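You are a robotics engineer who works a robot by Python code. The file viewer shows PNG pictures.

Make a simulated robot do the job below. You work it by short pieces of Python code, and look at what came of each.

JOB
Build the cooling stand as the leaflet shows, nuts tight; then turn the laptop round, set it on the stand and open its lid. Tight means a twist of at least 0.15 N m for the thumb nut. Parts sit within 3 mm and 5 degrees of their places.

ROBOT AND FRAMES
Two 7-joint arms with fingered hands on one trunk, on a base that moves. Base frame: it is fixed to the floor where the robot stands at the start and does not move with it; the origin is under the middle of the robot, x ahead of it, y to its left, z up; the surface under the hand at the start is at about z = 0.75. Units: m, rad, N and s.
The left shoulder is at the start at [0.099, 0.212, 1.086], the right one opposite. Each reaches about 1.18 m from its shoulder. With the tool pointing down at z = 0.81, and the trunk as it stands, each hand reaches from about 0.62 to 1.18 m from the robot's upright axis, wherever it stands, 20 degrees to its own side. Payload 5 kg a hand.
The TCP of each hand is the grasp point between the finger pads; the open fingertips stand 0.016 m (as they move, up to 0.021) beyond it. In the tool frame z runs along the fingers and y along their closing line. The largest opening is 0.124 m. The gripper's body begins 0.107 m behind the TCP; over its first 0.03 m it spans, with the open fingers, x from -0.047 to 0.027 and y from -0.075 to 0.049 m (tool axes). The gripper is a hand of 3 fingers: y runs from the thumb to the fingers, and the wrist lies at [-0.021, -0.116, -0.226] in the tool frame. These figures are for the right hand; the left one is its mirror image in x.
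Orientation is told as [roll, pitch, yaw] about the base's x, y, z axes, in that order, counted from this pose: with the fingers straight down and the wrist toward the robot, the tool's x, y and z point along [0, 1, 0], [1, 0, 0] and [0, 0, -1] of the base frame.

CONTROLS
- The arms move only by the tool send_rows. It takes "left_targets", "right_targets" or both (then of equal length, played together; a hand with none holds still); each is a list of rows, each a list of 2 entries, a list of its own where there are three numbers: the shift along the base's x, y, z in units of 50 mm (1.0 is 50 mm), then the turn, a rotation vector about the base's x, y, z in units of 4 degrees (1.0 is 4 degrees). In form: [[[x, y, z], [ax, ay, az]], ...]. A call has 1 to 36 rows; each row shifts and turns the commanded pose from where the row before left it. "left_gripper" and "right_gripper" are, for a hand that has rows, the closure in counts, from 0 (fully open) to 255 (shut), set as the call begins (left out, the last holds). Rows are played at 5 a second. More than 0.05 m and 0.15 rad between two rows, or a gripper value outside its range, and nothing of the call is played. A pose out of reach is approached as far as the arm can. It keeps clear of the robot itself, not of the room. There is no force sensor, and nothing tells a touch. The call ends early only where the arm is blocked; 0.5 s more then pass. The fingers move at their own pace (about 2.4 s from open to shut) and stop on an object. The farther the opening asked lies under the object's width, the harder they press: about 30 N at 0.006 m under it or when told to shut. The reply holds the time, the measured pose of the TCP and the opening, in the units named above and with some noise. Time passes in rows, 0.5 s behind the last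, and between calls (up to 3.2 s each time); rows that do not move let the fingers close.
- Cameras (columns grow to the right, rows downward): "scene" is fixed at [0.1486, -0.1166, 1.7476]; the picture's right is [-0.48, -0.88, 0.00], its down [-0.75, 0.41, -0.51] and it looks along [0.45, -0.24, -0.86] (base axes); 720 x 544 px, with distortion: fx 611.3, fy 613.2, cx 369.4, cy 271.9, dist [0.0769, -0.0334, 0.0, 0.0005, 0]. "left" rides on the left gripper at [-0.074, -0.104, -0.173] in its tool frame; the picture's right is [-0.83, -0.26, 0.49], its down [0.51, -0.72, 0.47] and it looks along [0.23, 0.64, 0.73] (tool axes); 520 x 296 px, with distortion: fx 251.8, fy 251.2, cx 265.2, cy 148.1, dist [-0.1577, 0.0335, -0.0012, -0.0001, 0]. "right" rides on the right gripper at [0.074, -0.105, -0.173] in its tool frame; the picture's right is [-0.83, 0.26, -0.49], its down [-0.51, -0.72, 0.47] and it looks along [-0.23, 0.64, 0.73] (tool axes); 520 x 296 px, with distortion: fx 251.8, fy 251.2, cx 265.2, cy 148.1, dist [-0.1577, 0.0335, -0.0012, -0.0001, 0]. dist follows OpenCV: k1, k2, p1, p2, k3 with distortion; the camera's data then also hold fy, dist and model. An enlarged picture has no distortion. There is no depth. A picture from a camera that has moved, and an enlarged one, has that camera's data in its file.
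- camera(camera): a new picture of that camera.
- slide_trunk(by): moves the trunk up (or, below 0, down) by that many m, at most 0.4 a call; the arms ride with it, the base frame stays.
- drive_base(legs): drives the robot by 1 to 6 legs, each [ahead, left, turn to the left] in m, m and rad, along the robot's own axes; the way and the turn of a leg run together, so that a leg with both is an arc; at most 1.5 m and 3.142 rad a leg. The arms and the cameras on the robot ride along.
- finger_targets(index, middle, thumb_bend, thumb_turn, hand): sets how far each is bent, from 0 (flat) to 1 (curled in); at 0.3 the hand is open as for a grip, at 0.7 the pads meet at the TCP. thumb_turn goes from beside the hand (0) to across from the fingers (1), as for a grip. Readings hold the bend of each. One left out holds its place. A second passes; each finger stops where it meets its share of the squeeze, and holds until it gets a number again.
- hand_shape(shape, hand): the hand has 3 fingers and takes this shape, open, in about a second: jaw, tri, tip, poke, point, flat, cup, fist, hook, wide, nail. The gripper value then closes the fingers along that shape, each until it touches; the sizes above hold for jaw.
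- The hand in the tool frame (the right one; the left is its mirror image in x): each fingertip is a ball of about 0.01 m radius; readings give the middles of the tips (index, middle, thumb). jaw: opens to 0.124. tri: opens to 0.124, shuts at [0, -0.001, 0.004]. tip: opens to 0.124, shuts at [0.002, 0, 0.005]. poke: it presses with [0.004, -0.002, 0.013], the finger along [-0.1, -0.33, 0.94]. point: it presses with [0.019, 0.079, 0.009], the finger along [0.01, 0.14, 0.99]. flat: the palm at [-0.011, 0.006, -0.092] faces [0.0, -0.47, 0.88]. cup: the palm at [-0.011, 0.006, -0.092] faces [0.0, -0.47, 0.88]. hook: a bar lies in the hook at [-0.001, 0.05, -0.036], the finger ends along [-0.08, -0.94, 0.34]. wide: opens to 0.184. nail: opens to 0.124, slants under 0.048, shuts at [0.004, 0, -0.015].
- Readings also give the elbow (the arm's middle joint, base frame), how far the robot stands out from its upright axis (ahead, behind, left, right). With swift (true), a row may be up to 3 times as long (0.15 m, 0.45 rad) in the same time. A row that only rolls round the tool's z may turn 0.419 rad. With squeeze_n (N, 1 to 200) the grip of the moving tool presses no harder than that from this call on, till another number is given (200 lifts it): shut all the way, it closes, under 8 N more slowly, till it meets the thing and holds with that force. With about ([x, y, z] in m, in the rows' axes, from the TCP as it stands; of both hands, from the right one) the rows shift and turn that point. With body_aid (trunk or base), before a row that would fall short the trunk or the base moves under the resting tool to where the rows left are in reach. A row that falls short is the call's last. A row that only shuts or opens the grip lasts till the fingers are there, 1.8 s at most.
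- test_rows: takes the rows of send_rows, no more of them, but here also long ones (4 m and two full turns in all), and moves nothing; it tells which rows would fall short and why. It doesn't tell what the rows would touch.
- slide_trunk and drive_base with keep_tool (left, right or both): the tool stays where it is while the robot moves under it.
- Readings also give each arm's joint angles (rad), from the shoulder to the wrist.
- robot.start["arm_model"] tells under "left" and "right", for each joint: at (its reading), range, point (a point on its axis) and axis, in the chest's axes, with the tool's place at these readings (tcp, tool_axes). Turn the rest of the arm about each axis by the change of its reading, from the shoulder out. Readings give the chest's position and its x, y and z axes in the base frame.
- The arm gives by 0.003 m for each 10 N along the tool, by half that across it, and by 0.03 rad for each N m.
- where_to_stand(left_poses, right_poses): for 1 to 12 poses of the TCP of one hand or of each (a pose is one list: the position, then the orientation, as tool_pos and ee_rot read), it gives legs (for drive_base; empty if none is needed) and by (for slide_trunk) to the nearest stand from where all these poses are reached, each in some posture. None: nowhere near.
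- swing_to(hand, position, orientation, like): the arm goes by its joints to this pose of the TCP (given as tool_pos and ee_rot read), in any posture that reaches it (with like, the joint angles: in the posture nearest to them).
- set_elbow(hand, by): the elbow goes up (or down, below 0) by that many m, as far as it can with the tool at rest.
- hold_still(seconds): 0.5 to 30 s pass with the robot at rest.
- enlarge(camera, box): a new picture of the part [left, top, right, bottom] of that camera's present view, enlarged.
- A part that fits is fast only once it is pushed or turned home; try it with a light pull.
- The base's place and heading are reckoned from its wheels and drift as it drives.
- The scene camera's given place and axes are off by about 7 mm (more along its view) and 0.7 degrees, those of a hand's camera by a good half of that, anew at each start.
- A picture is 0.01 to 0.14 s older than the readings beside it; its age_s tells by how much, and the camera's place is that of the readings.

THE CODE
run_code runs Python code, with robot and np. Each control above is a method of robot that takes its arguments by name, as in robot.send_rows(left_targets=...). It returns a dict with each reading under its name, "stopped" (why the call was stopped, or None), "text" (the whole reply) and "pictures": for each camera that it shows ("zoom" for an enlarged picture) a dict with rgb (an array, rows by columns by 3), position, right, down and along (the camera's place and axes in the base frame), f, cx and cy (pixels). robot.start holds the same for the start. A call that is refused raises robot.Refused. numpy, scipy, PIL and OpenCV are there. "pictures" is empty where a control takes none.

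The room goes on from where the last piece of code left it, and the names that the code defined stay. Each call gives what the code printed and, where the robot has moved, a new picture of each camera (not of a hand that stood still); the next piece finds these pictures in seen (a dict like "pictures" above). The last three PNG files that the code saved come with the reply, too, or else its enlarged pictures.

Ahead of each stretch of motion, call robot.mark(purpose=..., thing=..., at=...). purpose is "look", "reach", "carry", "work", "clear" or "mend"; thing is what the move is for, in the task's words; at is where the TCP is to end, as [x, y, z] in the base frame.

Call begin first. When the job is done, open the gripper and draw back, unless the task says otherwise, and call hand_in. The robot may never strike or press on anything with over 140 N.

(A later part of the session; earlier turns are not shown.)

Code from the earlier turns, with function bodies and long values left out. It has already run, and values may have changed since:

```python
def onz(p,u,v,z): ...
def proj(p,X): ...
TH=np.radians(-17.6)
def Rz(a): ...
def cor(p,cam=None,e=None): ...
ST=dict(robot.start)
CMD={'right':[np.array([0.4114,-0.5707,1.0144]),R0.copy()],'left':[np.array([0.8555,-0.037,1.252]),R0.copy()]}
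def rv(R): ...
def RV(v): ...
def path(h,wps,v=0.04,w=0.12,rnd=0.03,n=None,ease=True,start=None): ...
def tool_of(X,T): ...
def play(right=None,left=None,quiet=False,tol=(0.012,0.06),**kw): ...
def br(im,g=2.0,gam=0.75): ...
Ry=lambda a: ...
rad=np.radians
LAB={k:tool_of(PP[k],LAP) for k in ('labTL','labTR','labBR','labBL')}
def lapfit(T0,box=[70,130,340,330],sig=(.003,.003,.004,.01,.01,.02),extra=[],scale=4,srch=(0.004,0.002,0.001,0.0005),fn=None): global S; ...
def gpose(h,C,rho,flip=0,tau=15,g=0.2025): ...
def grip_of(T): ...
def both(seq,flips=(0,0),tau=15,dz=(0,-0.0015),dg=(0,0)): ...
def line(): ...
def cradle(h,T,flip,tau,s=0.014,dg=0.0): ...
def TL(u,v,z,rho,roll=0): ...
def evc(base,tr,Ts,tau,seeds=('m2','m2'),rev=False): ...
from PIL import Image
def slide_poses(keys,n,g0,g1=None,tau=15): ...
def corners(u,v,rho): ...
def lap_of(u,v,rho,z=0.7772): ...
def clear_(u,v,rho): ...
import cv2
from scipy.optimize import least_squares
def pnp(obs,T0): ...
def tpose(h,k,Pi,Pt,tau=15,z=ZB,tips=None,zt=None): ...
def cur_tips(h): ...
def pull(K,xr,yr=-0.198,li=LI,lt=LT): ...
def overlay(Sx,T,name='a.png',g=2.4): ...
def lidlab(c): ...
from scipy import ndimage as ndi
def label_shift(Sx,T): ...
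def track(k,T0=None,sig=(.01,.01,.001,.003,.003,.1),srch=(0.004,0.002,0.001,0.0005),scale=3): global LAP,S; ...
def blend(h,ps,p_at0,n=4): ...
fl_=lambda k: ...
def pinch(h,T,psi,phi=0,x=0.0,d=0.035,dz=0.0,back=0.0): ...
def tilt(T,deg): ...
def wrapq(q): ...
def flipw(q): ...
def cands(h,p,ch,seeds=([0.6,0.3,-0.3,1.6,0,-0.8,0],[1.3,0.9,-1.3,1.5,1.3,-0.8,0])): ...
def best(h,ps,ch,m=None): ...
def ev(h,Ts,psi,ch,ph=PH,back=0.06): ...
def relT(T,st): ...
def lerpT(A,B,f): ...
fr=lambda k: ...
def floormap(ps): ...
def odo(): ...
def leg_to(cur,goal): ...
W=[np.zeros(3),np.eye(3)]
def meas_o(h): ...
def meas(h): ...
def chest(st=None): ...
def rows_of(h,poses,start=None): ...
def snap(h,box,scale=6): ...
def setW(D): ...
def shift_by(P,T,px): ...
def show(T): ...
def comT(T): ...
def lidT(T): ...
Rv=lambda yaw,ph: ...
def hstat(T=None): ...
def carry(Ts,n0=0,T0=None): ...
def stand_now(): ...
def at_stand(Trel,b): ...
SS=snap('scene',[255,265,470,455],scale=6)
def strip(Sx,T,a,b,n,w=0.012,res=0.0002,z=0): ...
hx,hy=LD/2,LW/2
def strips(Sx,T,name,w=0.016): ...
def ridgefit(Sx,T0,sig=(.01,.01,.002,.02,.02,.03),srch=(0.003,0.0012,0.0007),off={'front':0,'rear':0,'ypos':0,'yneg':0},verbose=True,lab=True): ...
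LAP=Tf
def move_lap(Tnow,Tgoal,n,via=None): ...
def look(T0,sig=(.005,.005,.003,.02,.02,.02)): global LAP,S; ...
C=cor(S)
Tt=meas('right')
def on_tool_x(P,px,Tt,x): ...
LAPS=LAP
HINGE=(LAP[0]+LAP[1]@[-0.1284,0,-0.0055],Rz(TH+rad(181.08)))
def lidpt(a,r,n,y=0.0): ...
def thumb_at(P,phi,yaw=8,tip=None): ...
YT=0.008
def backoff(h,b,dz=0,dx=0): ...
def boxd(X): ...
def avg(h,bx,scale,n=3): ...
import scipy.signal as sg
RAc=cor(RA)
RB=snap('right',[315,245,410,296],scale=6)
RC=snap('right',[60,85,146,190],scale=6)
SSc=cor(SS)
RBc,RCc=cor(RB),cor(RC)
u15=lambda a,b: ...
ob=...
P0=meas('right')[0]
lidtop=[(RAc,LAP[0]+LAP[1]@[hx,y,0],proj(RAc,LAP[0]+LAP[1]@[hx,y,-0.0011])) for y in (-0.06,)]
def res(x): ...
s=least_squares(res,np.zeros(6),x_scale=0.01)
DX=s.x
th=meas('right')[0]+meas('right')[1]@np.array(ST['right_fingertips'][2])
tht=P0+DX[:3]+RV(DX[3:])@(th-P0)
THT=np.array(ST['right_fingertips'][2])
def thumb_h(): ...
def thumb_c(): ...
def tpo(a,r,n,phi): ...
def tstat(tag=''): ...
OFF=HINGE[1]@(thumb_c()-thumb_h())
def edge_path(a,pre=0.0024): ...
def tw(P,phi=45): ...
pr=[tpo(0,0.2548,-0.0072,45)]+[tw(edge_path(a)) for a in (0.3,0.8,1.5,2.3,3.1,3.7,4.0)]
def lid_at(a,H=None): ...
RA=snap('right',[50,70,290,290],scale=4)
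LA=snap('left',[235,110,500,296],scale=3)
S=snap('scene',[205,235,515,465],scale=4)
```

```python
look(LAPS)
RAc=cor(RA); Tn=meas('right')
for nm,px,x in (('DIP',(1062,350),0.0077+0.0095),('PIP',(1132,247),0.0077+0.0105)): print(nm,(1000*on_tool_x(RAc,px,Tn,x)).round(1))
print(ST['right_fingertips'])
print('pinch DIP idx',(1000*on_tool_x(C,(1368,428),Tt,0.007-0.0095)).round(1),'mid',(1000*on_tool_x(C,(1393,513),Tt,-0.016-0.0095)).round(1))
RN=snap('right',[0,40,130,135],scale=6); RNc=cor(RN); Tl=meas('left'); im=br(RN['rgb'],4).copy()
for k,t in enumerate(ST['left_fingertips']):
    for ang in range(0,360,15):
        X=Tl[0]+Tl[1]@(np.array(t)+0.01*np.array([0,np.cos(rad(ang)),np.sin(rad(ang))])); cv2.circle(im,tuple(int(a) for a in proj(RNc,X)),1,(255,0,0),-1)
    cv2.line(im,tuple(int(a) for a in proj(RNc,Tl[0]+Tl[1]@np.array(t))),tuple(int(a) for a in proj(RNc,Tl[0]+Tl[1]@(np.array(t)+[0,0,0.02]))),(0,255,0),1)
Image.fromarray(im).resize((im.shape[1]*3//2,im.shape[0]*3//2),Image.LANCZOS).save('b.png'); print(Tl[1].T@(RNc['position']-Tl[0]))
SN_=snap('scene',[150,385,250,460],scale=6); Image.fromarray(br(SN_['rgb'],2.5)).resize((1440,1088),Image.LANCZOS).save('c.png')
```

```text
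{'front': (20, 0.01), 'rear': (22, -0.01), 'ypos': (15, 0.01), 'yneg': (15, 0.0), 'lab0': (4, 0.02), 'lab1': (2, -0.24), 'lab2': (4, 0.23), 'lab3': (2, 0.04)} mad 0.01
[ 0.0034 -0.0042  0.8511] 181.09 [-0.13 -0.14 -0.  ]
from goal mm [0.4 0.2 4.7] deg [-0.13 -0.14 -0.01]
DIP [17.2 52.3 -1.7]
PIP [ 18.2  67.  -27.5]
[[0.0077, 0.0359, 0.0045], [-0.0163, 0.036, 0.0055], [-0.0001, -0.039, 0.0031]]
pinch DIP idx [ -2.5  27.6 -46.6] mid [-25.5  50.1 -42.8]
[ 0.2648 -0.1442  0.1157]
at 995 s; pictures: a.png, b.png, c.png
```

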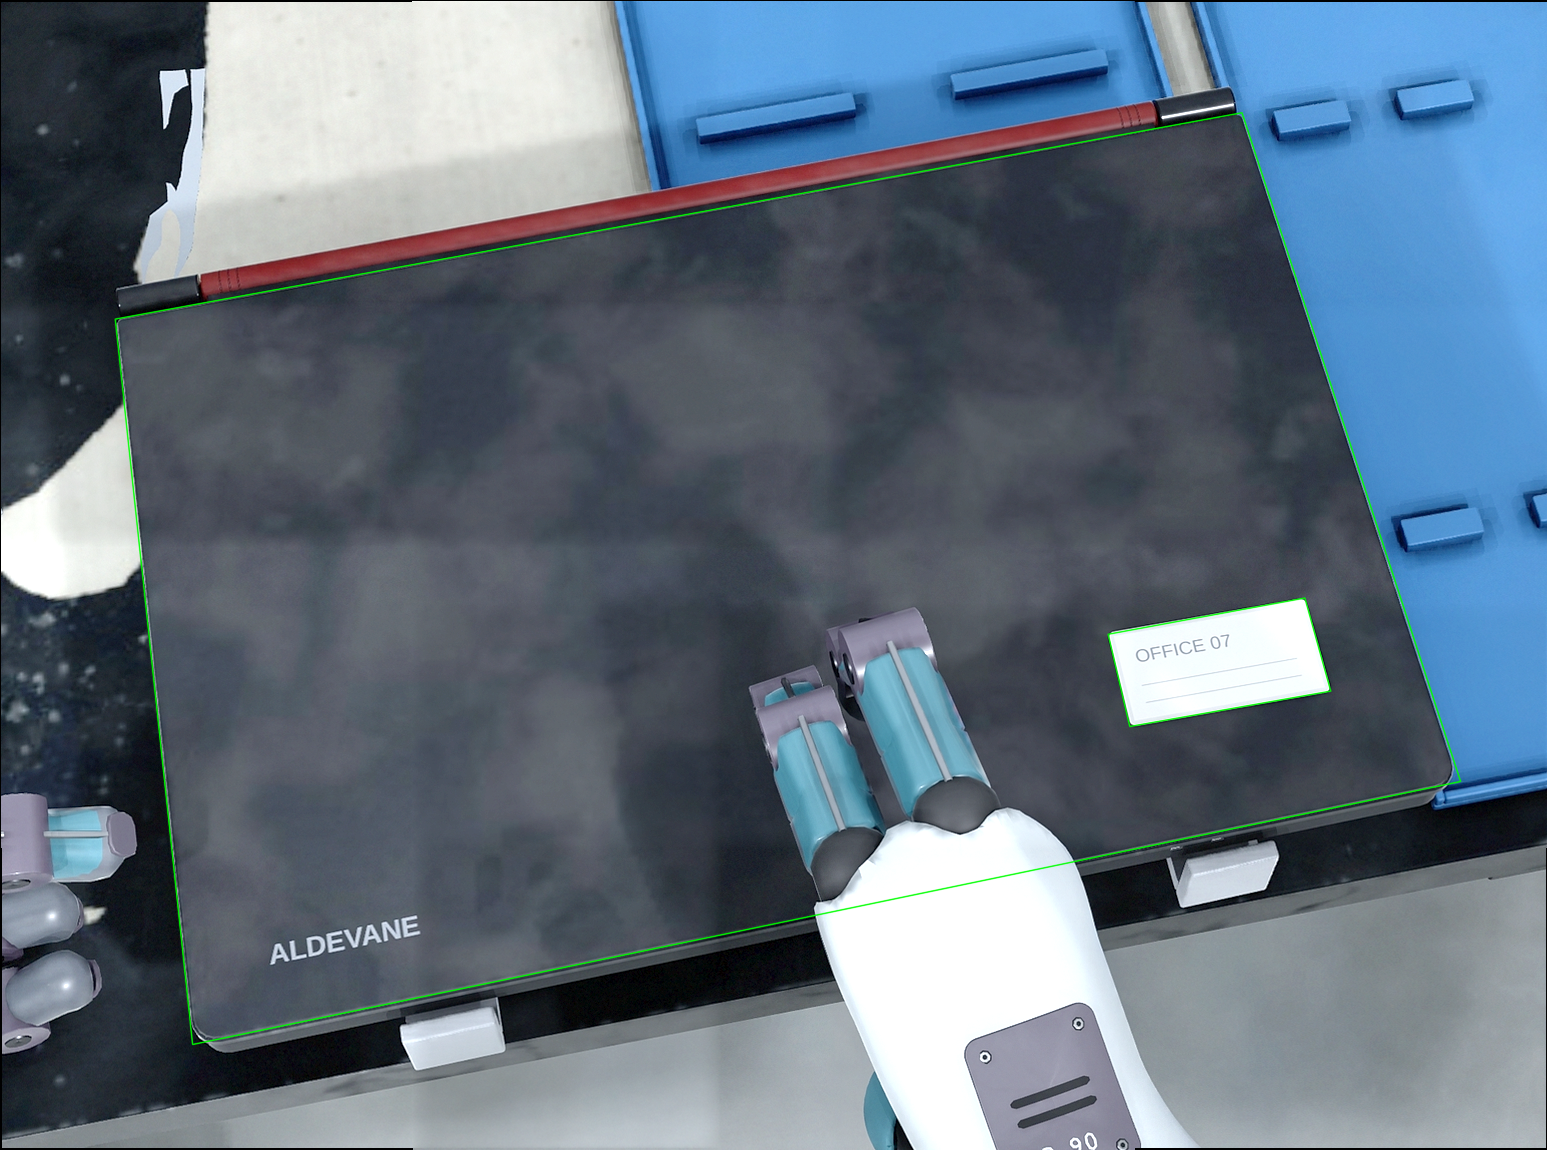

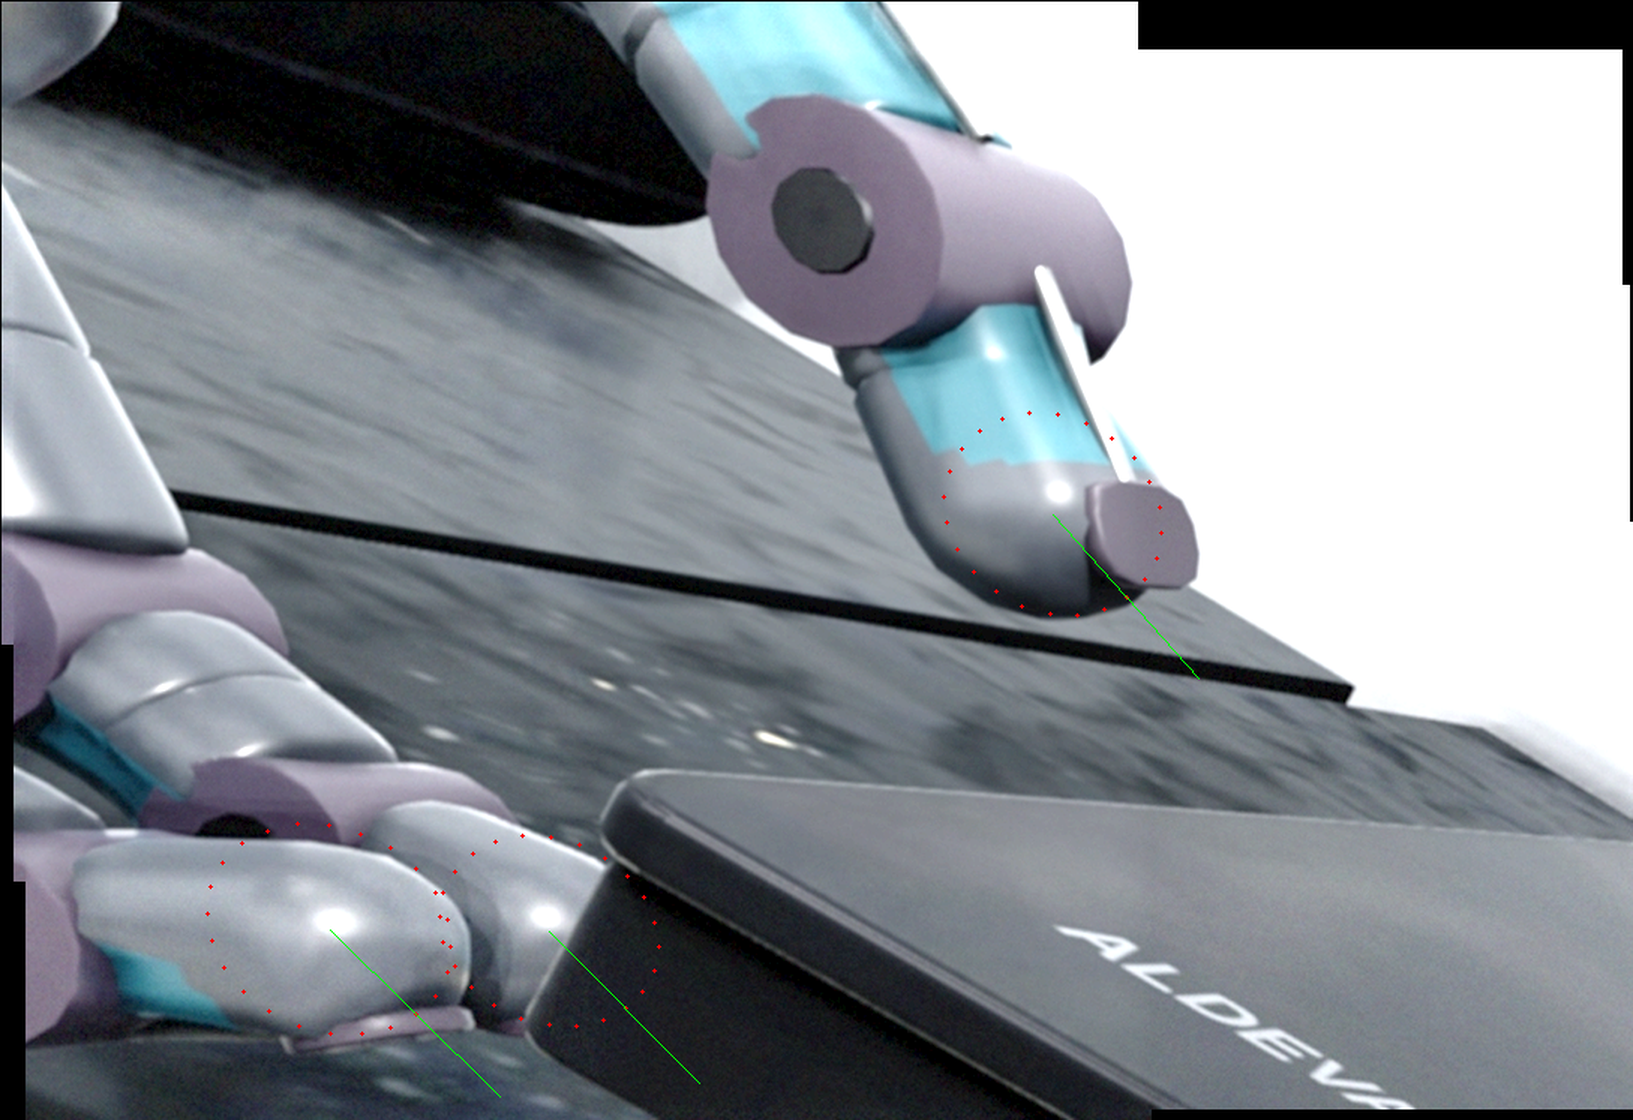

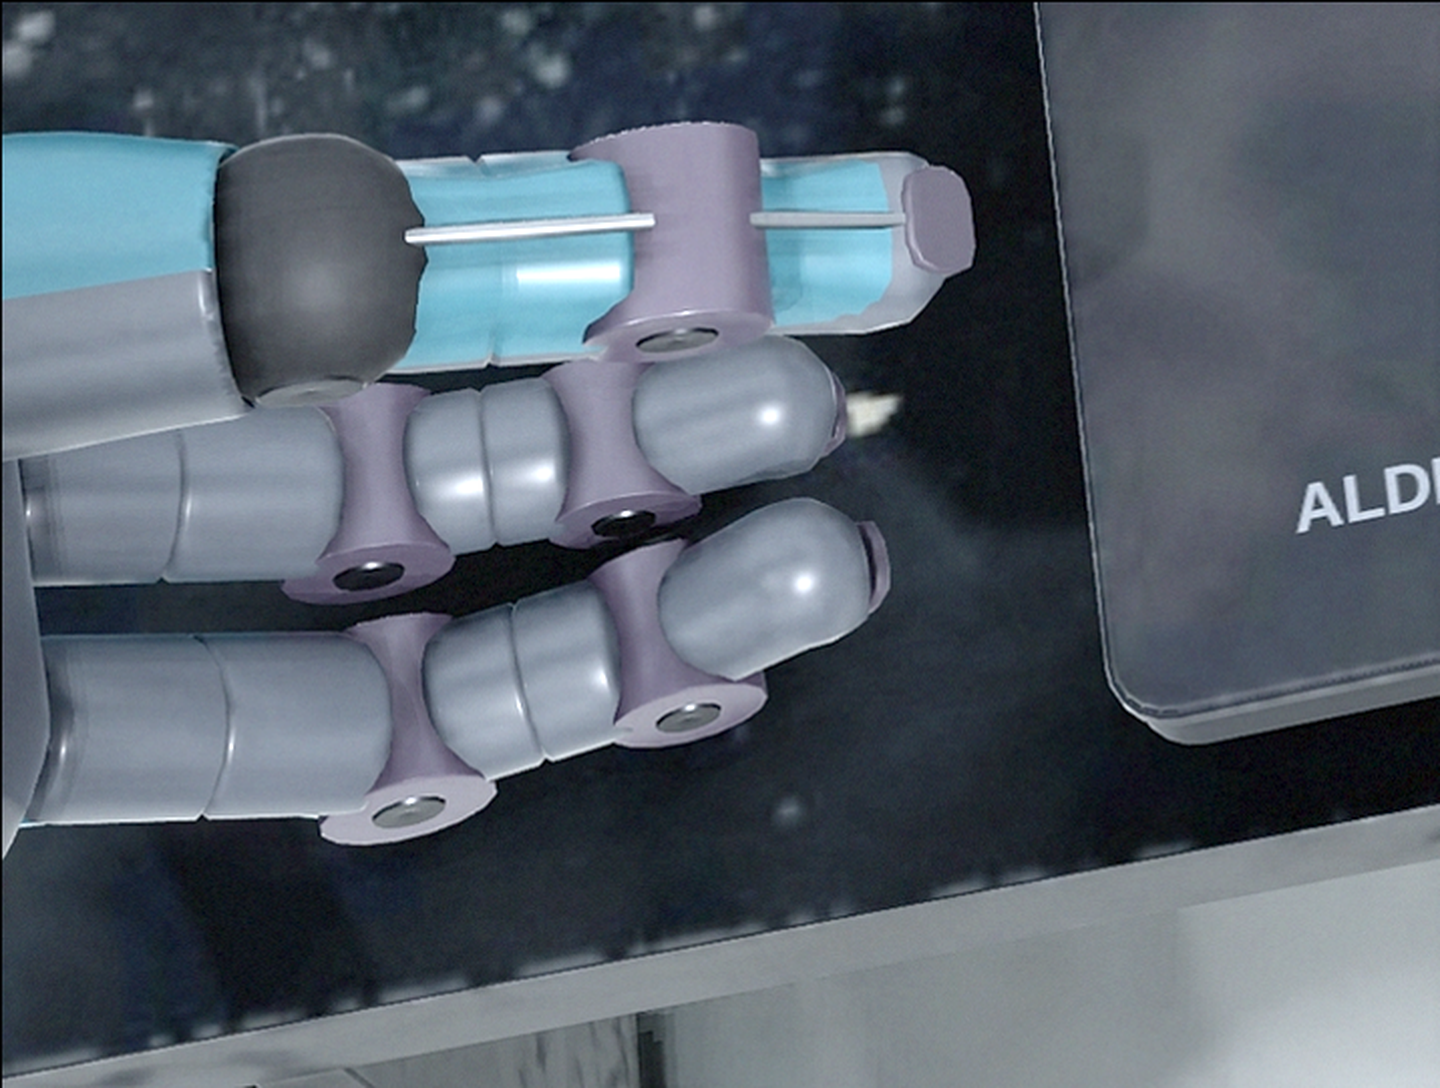

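```python
def tstat(tag=''):
    p,R=meas('right'); m=thumb_h(); c=thumb_c()-HINGE[1].T@OFF; arm=tool_of(p+R@THT,HINGE)-c
    print(tag,'thumb',(1000*m).round(1),'cmd',(1000*c).round(1),'arm give',(1000*arm).round(1),'tip',ST['right_fingertips'][2],'mrad',(1000*HINGE[1].T@rv(R@CMD['right'][1].T)).round(1),'t',ST['time_s'])
tstat('now')
robot.mark(purpose='mend',thing='laptop lid',at=[float(x) for x in W[1].T@(tpo(0,0.254,-0.012,45)[0]-W[0])])
play(path('right',[tpo(0,0.2550,0.0,45)],n=3),quiet=True); tstat('lid face')
play(path('right',[tpo(0,0.2540,-0.012,45)],n=3),quiet=True); tstat('base face')
look(LAPS)
RA=snap('right',[200,190,290,280],scale=6); Image.fromarray(br(RA['rgb'],4)).save('b.png')
```

```text
now thumb [259.6   8.6   8.4] cmd [253.9   8.   10.7] arm give [ 4.2  0.1 -1.2] tip [-0.0001, -0.039, 0.0031] mrad [ -2.5 -14.8   0.4] t 994.9
lid face thumb [257.4   7.4   6.3] cmd [255.   8.   0.] arm give [ 5.6 -0.4  2.1] tip [0.0, -0.032, 0.0026] mrad [ -3.  -16.9   1.1] t 996.0
base face thumb [255.8   7.1 -10. ] cmd [254.   8. -12.] arm give [ 2.7 -1.   0.9] tip [0.0, -0.0358, 0.0032] mrad [-2.4 -9.8 -0.3] t 997.0
{'front': (20, 0.0), 'rear': (22, -0.0), 'ypos': (15, 0.01), 'yneg': (15, 0.0), 'lab0': (4, 0.02), 'lab1': (2, -0.25), 'lab2': (4, 0.23), 'lab3': (2, 0.05)} mad 0.01
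[ 0.0044 -0.0042  0.851 ] 181.1 [-0.14 -0.09 -0.  ]
from goal mm [1.3 0.2 4.6] deg [-0.14 -0.09 -0.  ]
at 997 s; pictures: scene, right, a.png, b.png
```

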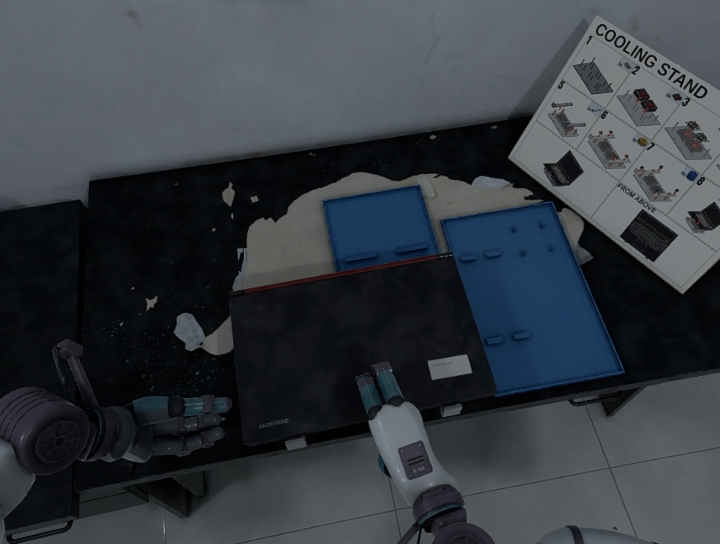

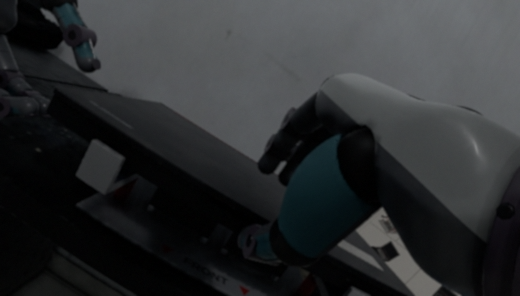

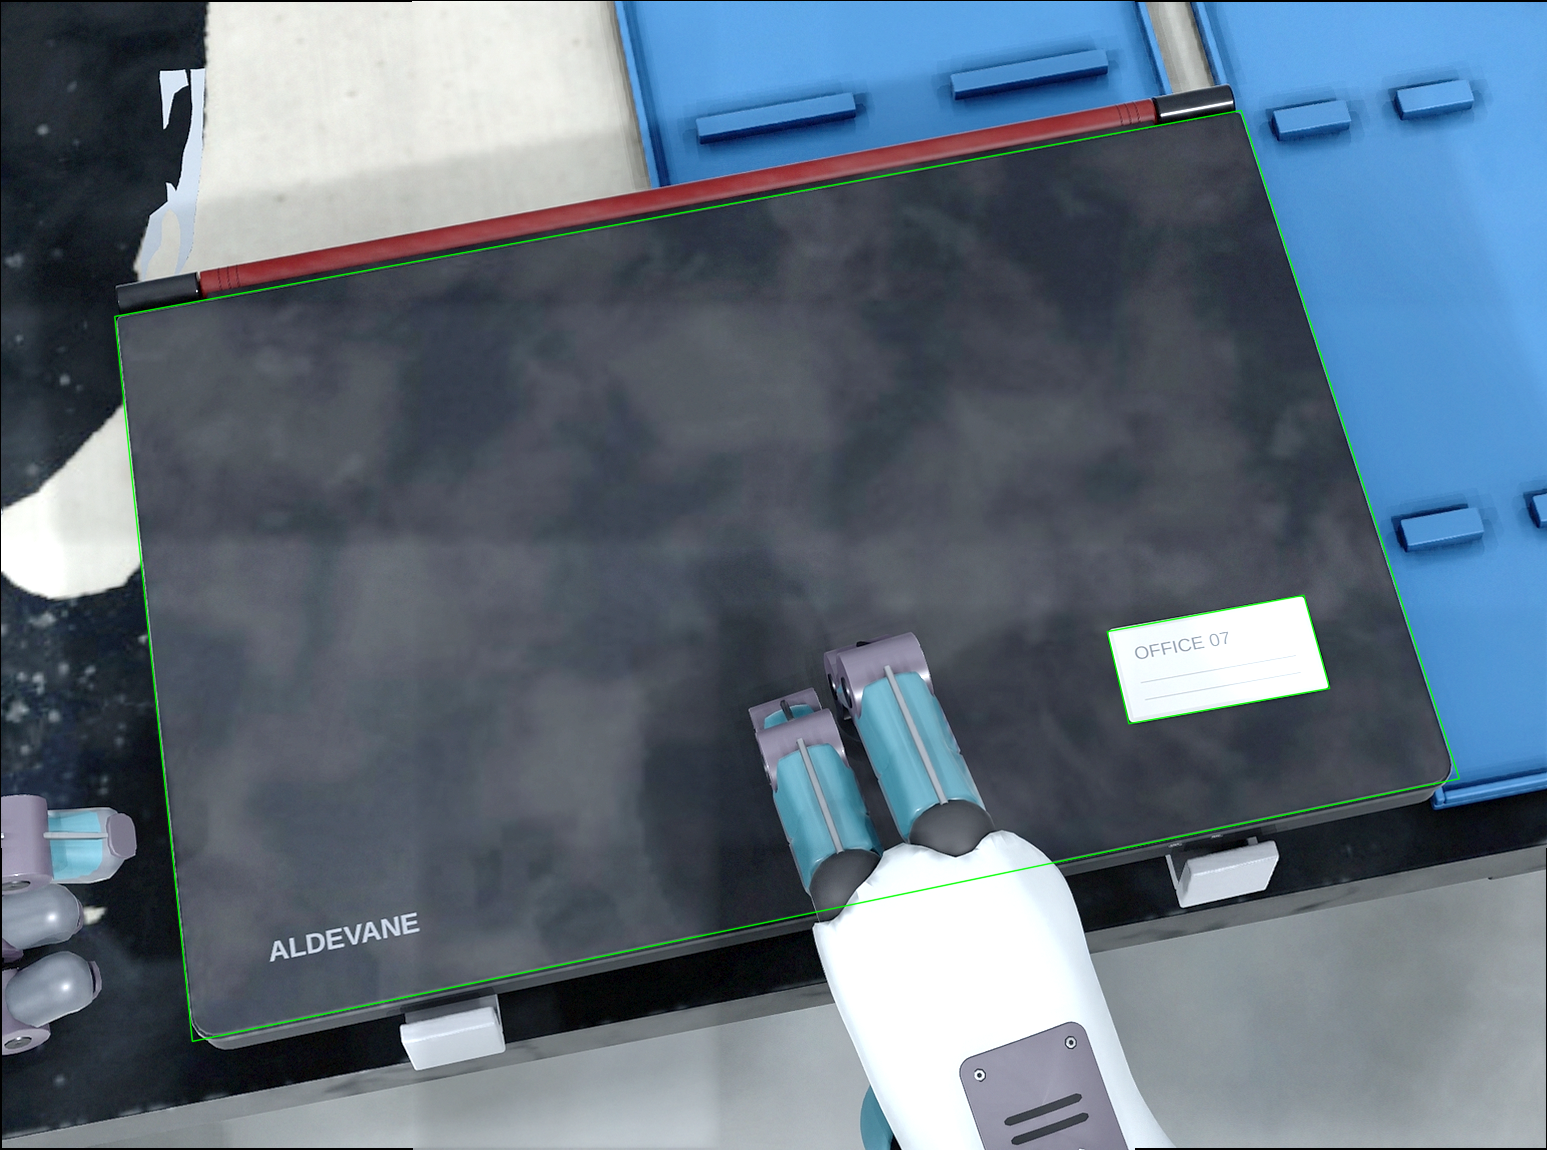

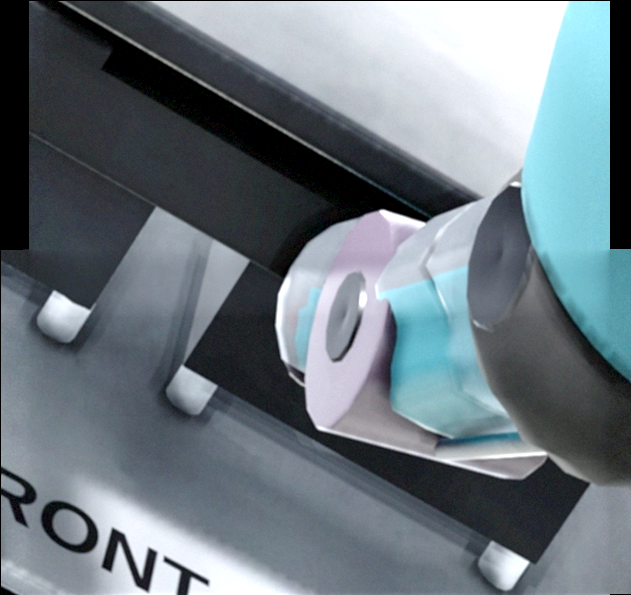

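```python
def seam(tag=''):
    global RA
    RA=snap('right',[150,150,290,280],scale=6); im,d=strip(RA,LAP,(hx,-0.075,0),(hx,-0.045,0),(0,0,-1),w=0.04,res=0.0001)
    pf=ndi.gaussian_filter1d(im.astype(float).mean((1,2)),1.5); gr=np.gradient(np.log(pf+2)); pk,_=sg.find_peaks(abs(gr),height=0.04); print(tag,[(round(float(1000*d[i]),1),round(float(gr[i]),2)) for i in pk if -0.035<d[i]<0.027])
    return cv2.resize(br(RA['rgb'],4.5),None,fx=0.7,fy=0.7,interpolation=cv2.INTER_AREA)
i0=seam('before')
robot.mark(purpose='work',thing='laptop lid',at=[float(x) for x in W[1].T@(tpo(0,0.252,0.002,45)[0]-W[0])])
play([tpo(0,0.2532,-0.0095,45),tpo(0,0.2526,-0.0065,45),tpo(0,0.2523,-0.0035,45)],quiet=True); tstat('step1')
i1=seam('step1'); h_=min(i0.shape[0],i1.shape[0]); Image.fromarray(np.hstack([i0[:h_],i1[:h_]])).save('b.png')
look(LAP)
```

```text
before [(-31.1, 0.1), (0.0, -0.09), (1.5, -0.14), (5.0, -0.07), (5.5, 0.22), (6.1, -0.45), (7.5, 0.2), (22.5, 0.05), (23.0, -0.12)]
step1 thumb [255.9   8.   -7.6] cmd [252.3   8.   -3.5] arm give [ 0.9 -0.3 -1.1] tip [0.0003, -0.0412, 0.0036] mrad [-2.4 -9.8 -0.3] t 998.0
step1 [(0.1, -0.08), (1.7, -0.15), (5.2, -0.05), (5.7, 0.22), (6.3, -0.48), (7.6, 0.22), (22.7, 0.06), (23.2, -0.12)]
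{'front': (20, -0.01), 'rear': (22, -0.01), 'ypos': (15, -0.01), 'yneg': (15, -0.0), 'lab0': (4, -0.02), 'lab1': (2, -0.25), 'lab2': (4, 0.22), 'lab3': (2, 0.05)} mad 0.02
[ 0.0044 -0.0042  0.851 ] 181.1 [-0.12 -0.08 -0.  ]
from goal mm [1.3 0.2 4.6] deg [-0.12 -0.08  0.  ]
at 998 s; pictures: scene, right, b.png, a.png
```

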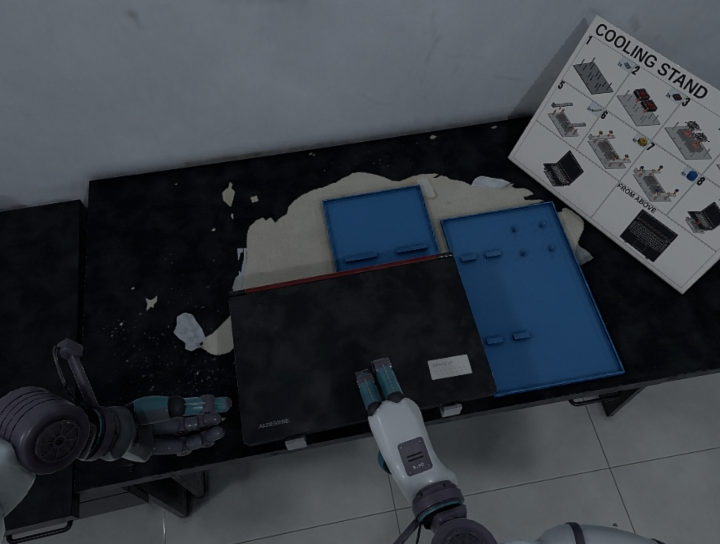

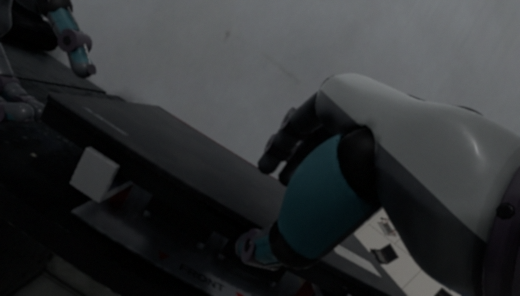

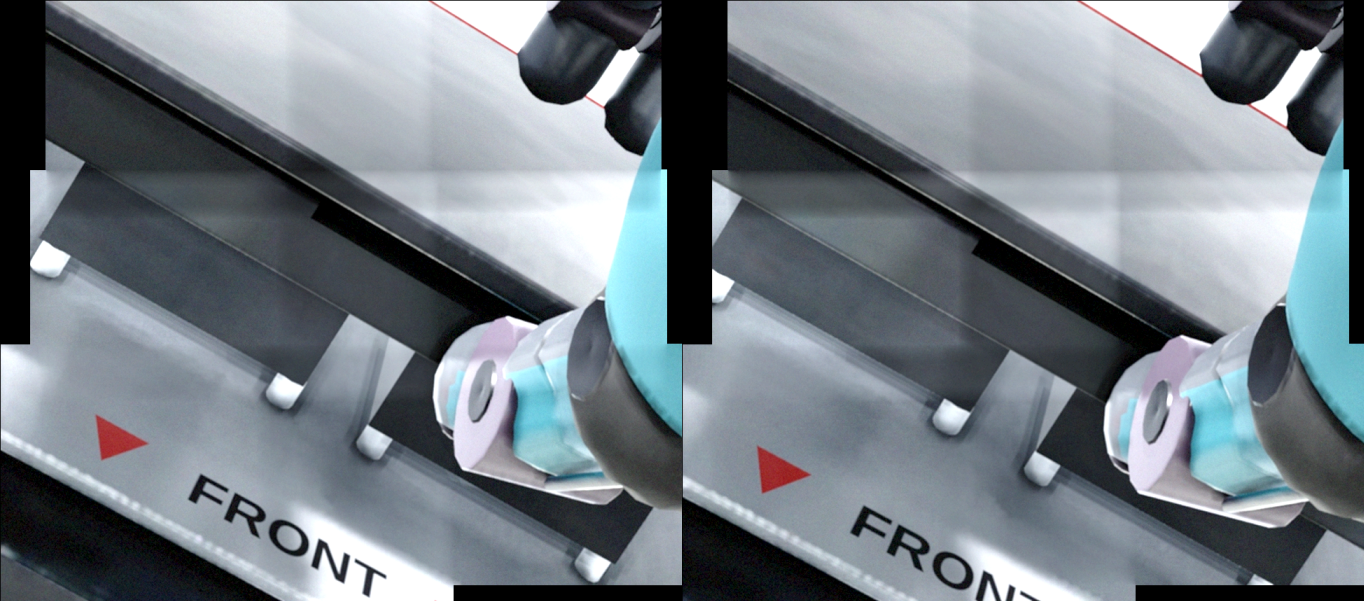

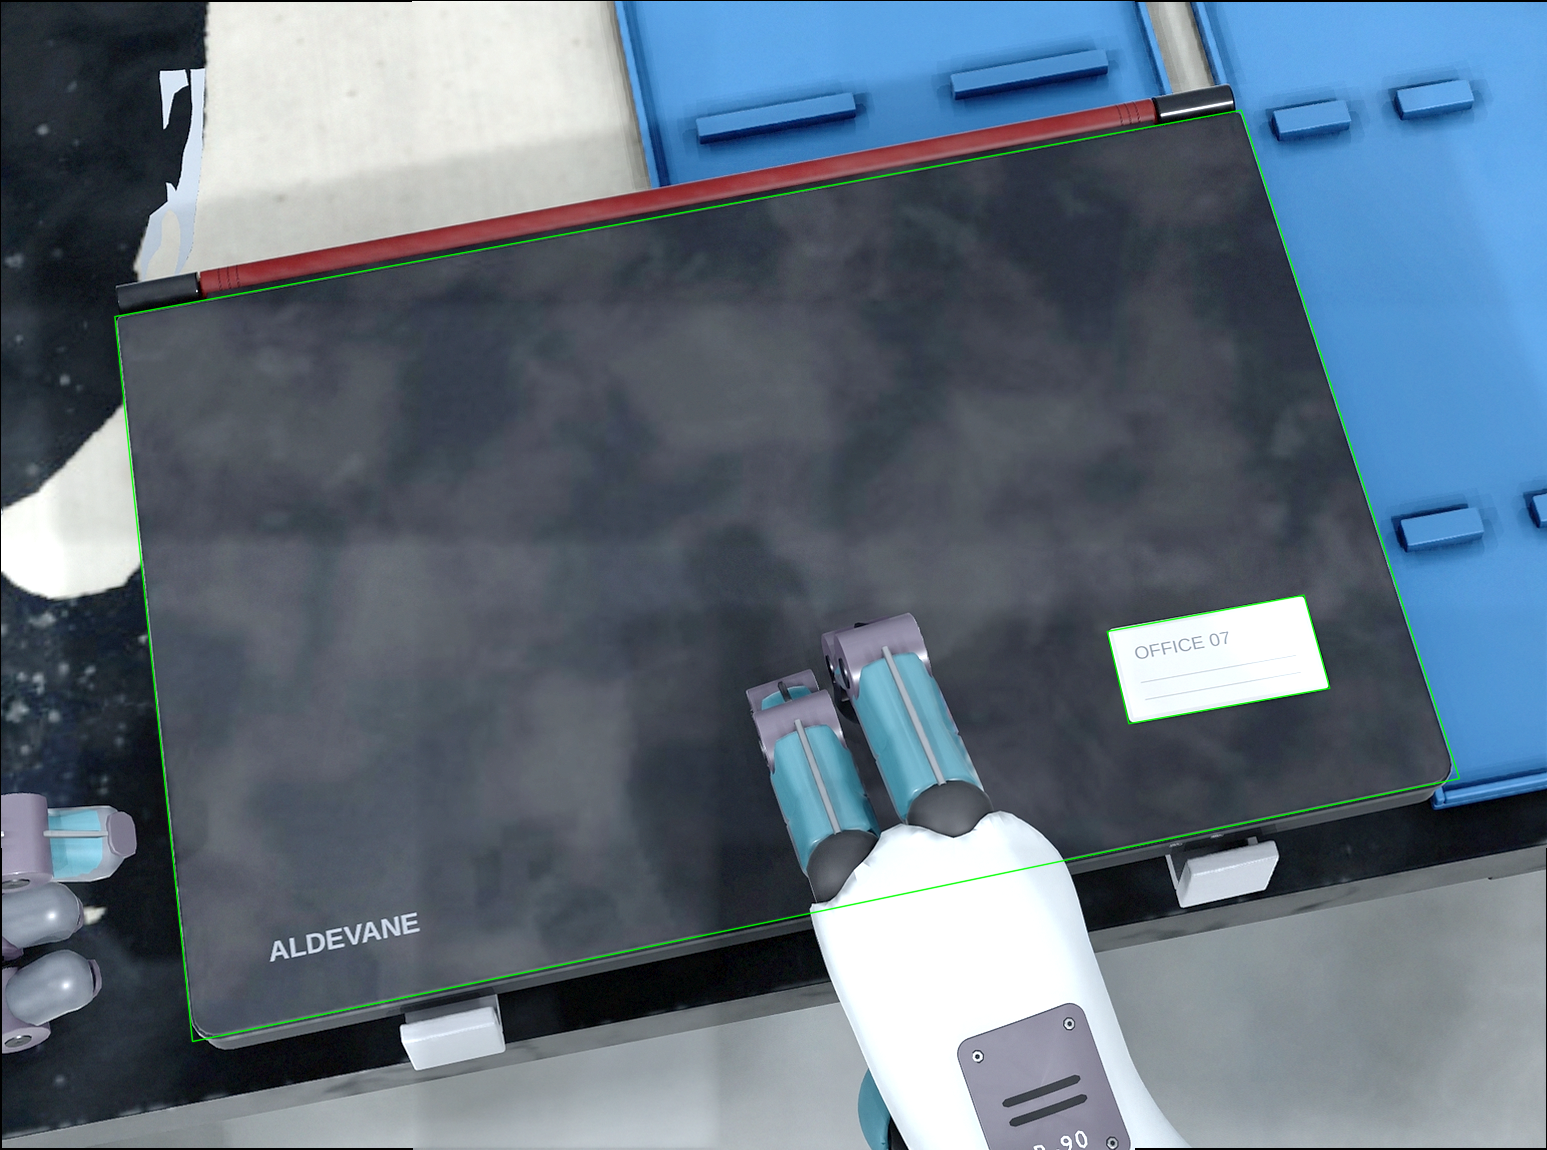

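```python
play([tpo(0,0.2511,-0.0018,45),tpo(0,0.2498,0.0002,45)],quiet=True); tstat('step2')
i1=seam('step2'); Image.fromarray(i1).save('b.png')
look(LAP)
```

```text
step2 thumb [255.1   7.3  -4. ] cmd [249.8   8.    0.2] arm give [ 2.3 -1.  -1.9] tip [0.0003, -0.0409, 0.003] mrad [ -3.4 -13.9  -1.9] t 998.9
step2 [(-1.3, -0.08), (0.3, -0.13), (4.2, 0.18), (4.9, -0.47), (6.1, 0.26), (7.2, 0.04), (21.1, 0.06), (21.6, -0.13)]
{'front': (20, -0.01), 'rear': (22, -0.01), 'ypos': (15, 0.01), 'yneg': (15, 0.0), 'lab0': (4, -0.01), 'lab1': (2, -0.24), 'lab2': (4, 0.21), 'lab3': (2, 0.05)} mad 0.01
[ 0.0045 -0.0042  0.8511] 181.11 [-0.13 -0.1  -0.  ]
from goal mm [1.5 0.2 4.7] deg [-0.13 -0.1   0.01]
at 999 s; pictures: scene, b.png, a.png
```

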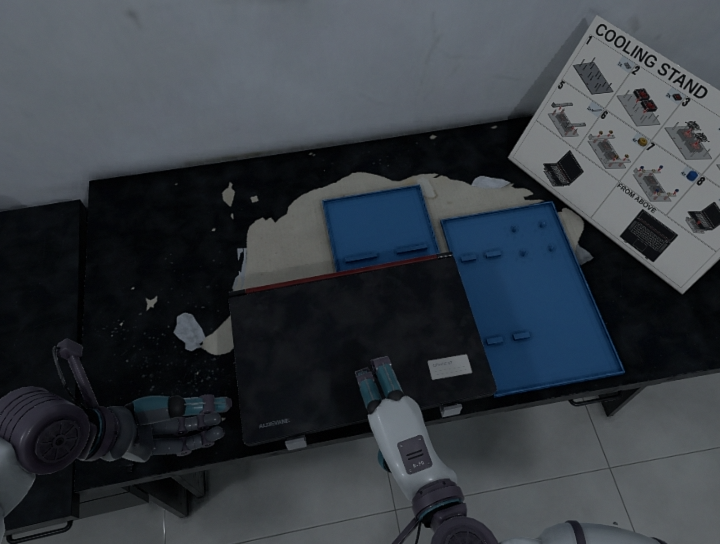

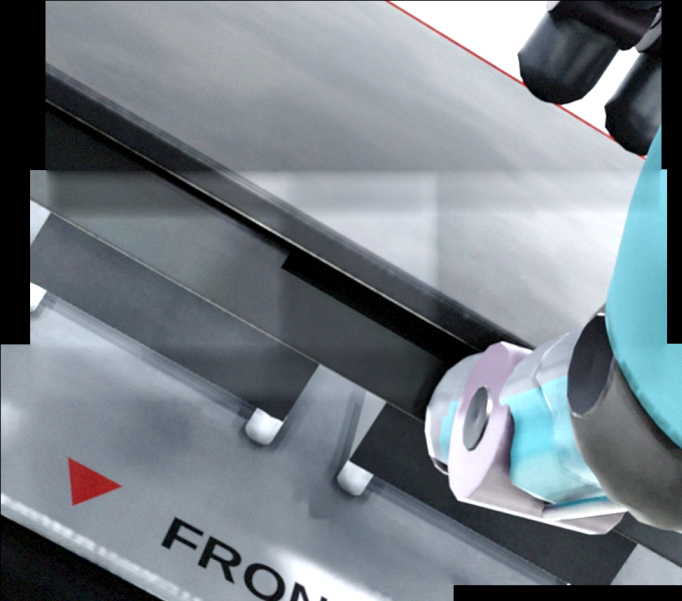

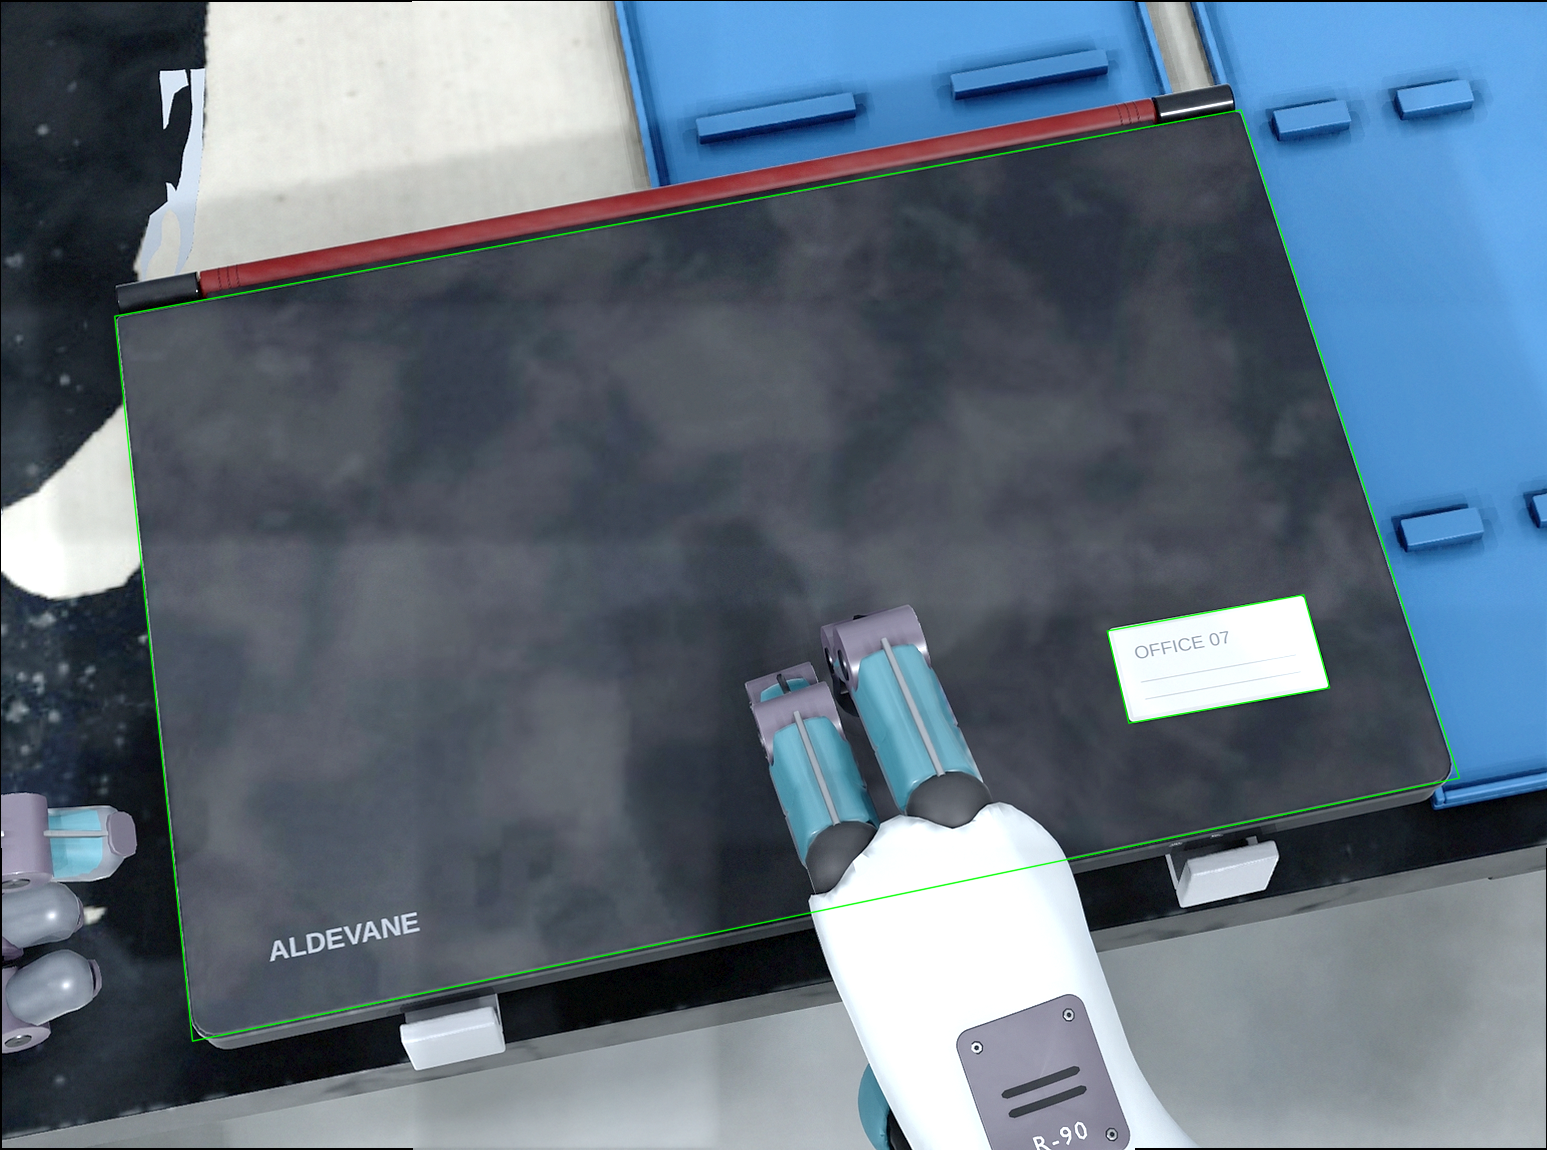

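```python
play([tpo(0,0.2492,0.0016,45),tpo(0,0.2486,0.0030,45)],quiet=True); tstat('step3')
i1=seam('step3'); Image.fromarray(i1).save('b.png')
look(LAP)
```

```text
step3 thumb [253.9   7.7  -2.1] cmd [248.6   8.    3. ] arm give [ 4.  -0.4 -2.9] tip [0.0002, -0.0396, 0.0041] mrad [ -1.8 -14.7  -0.3] t 999.8
step3 [(-3.3, -0.09), (-1.8, -0.13), (1.7, -0.04), (2.2, 0.21), (2.8, -0.49), (5.9, 0.28), (7.2, -0.08), (21.7, 0.06), (22.2, -0.13)]
{'front': (20, 0.0), 'rear': (22, -0.01), 'ypos': (15, -0.01), 'yneg': (15, 0.0), 'lab0': (4, -0.0), 'lab1': (2, -0.25), 'lab2': (4, 0.25), 'lab3': (2, 0.05)} mad 0.01
[ 0.0049 -0.0042  0.8524] 181.14 [-0.12 -0.7  -0.  ]
from goal mm [1.8 0.2 6. ] deg [-0.12 -0.7   0.04]
at 1000 s; pictures: scene, b.png, a.png
```

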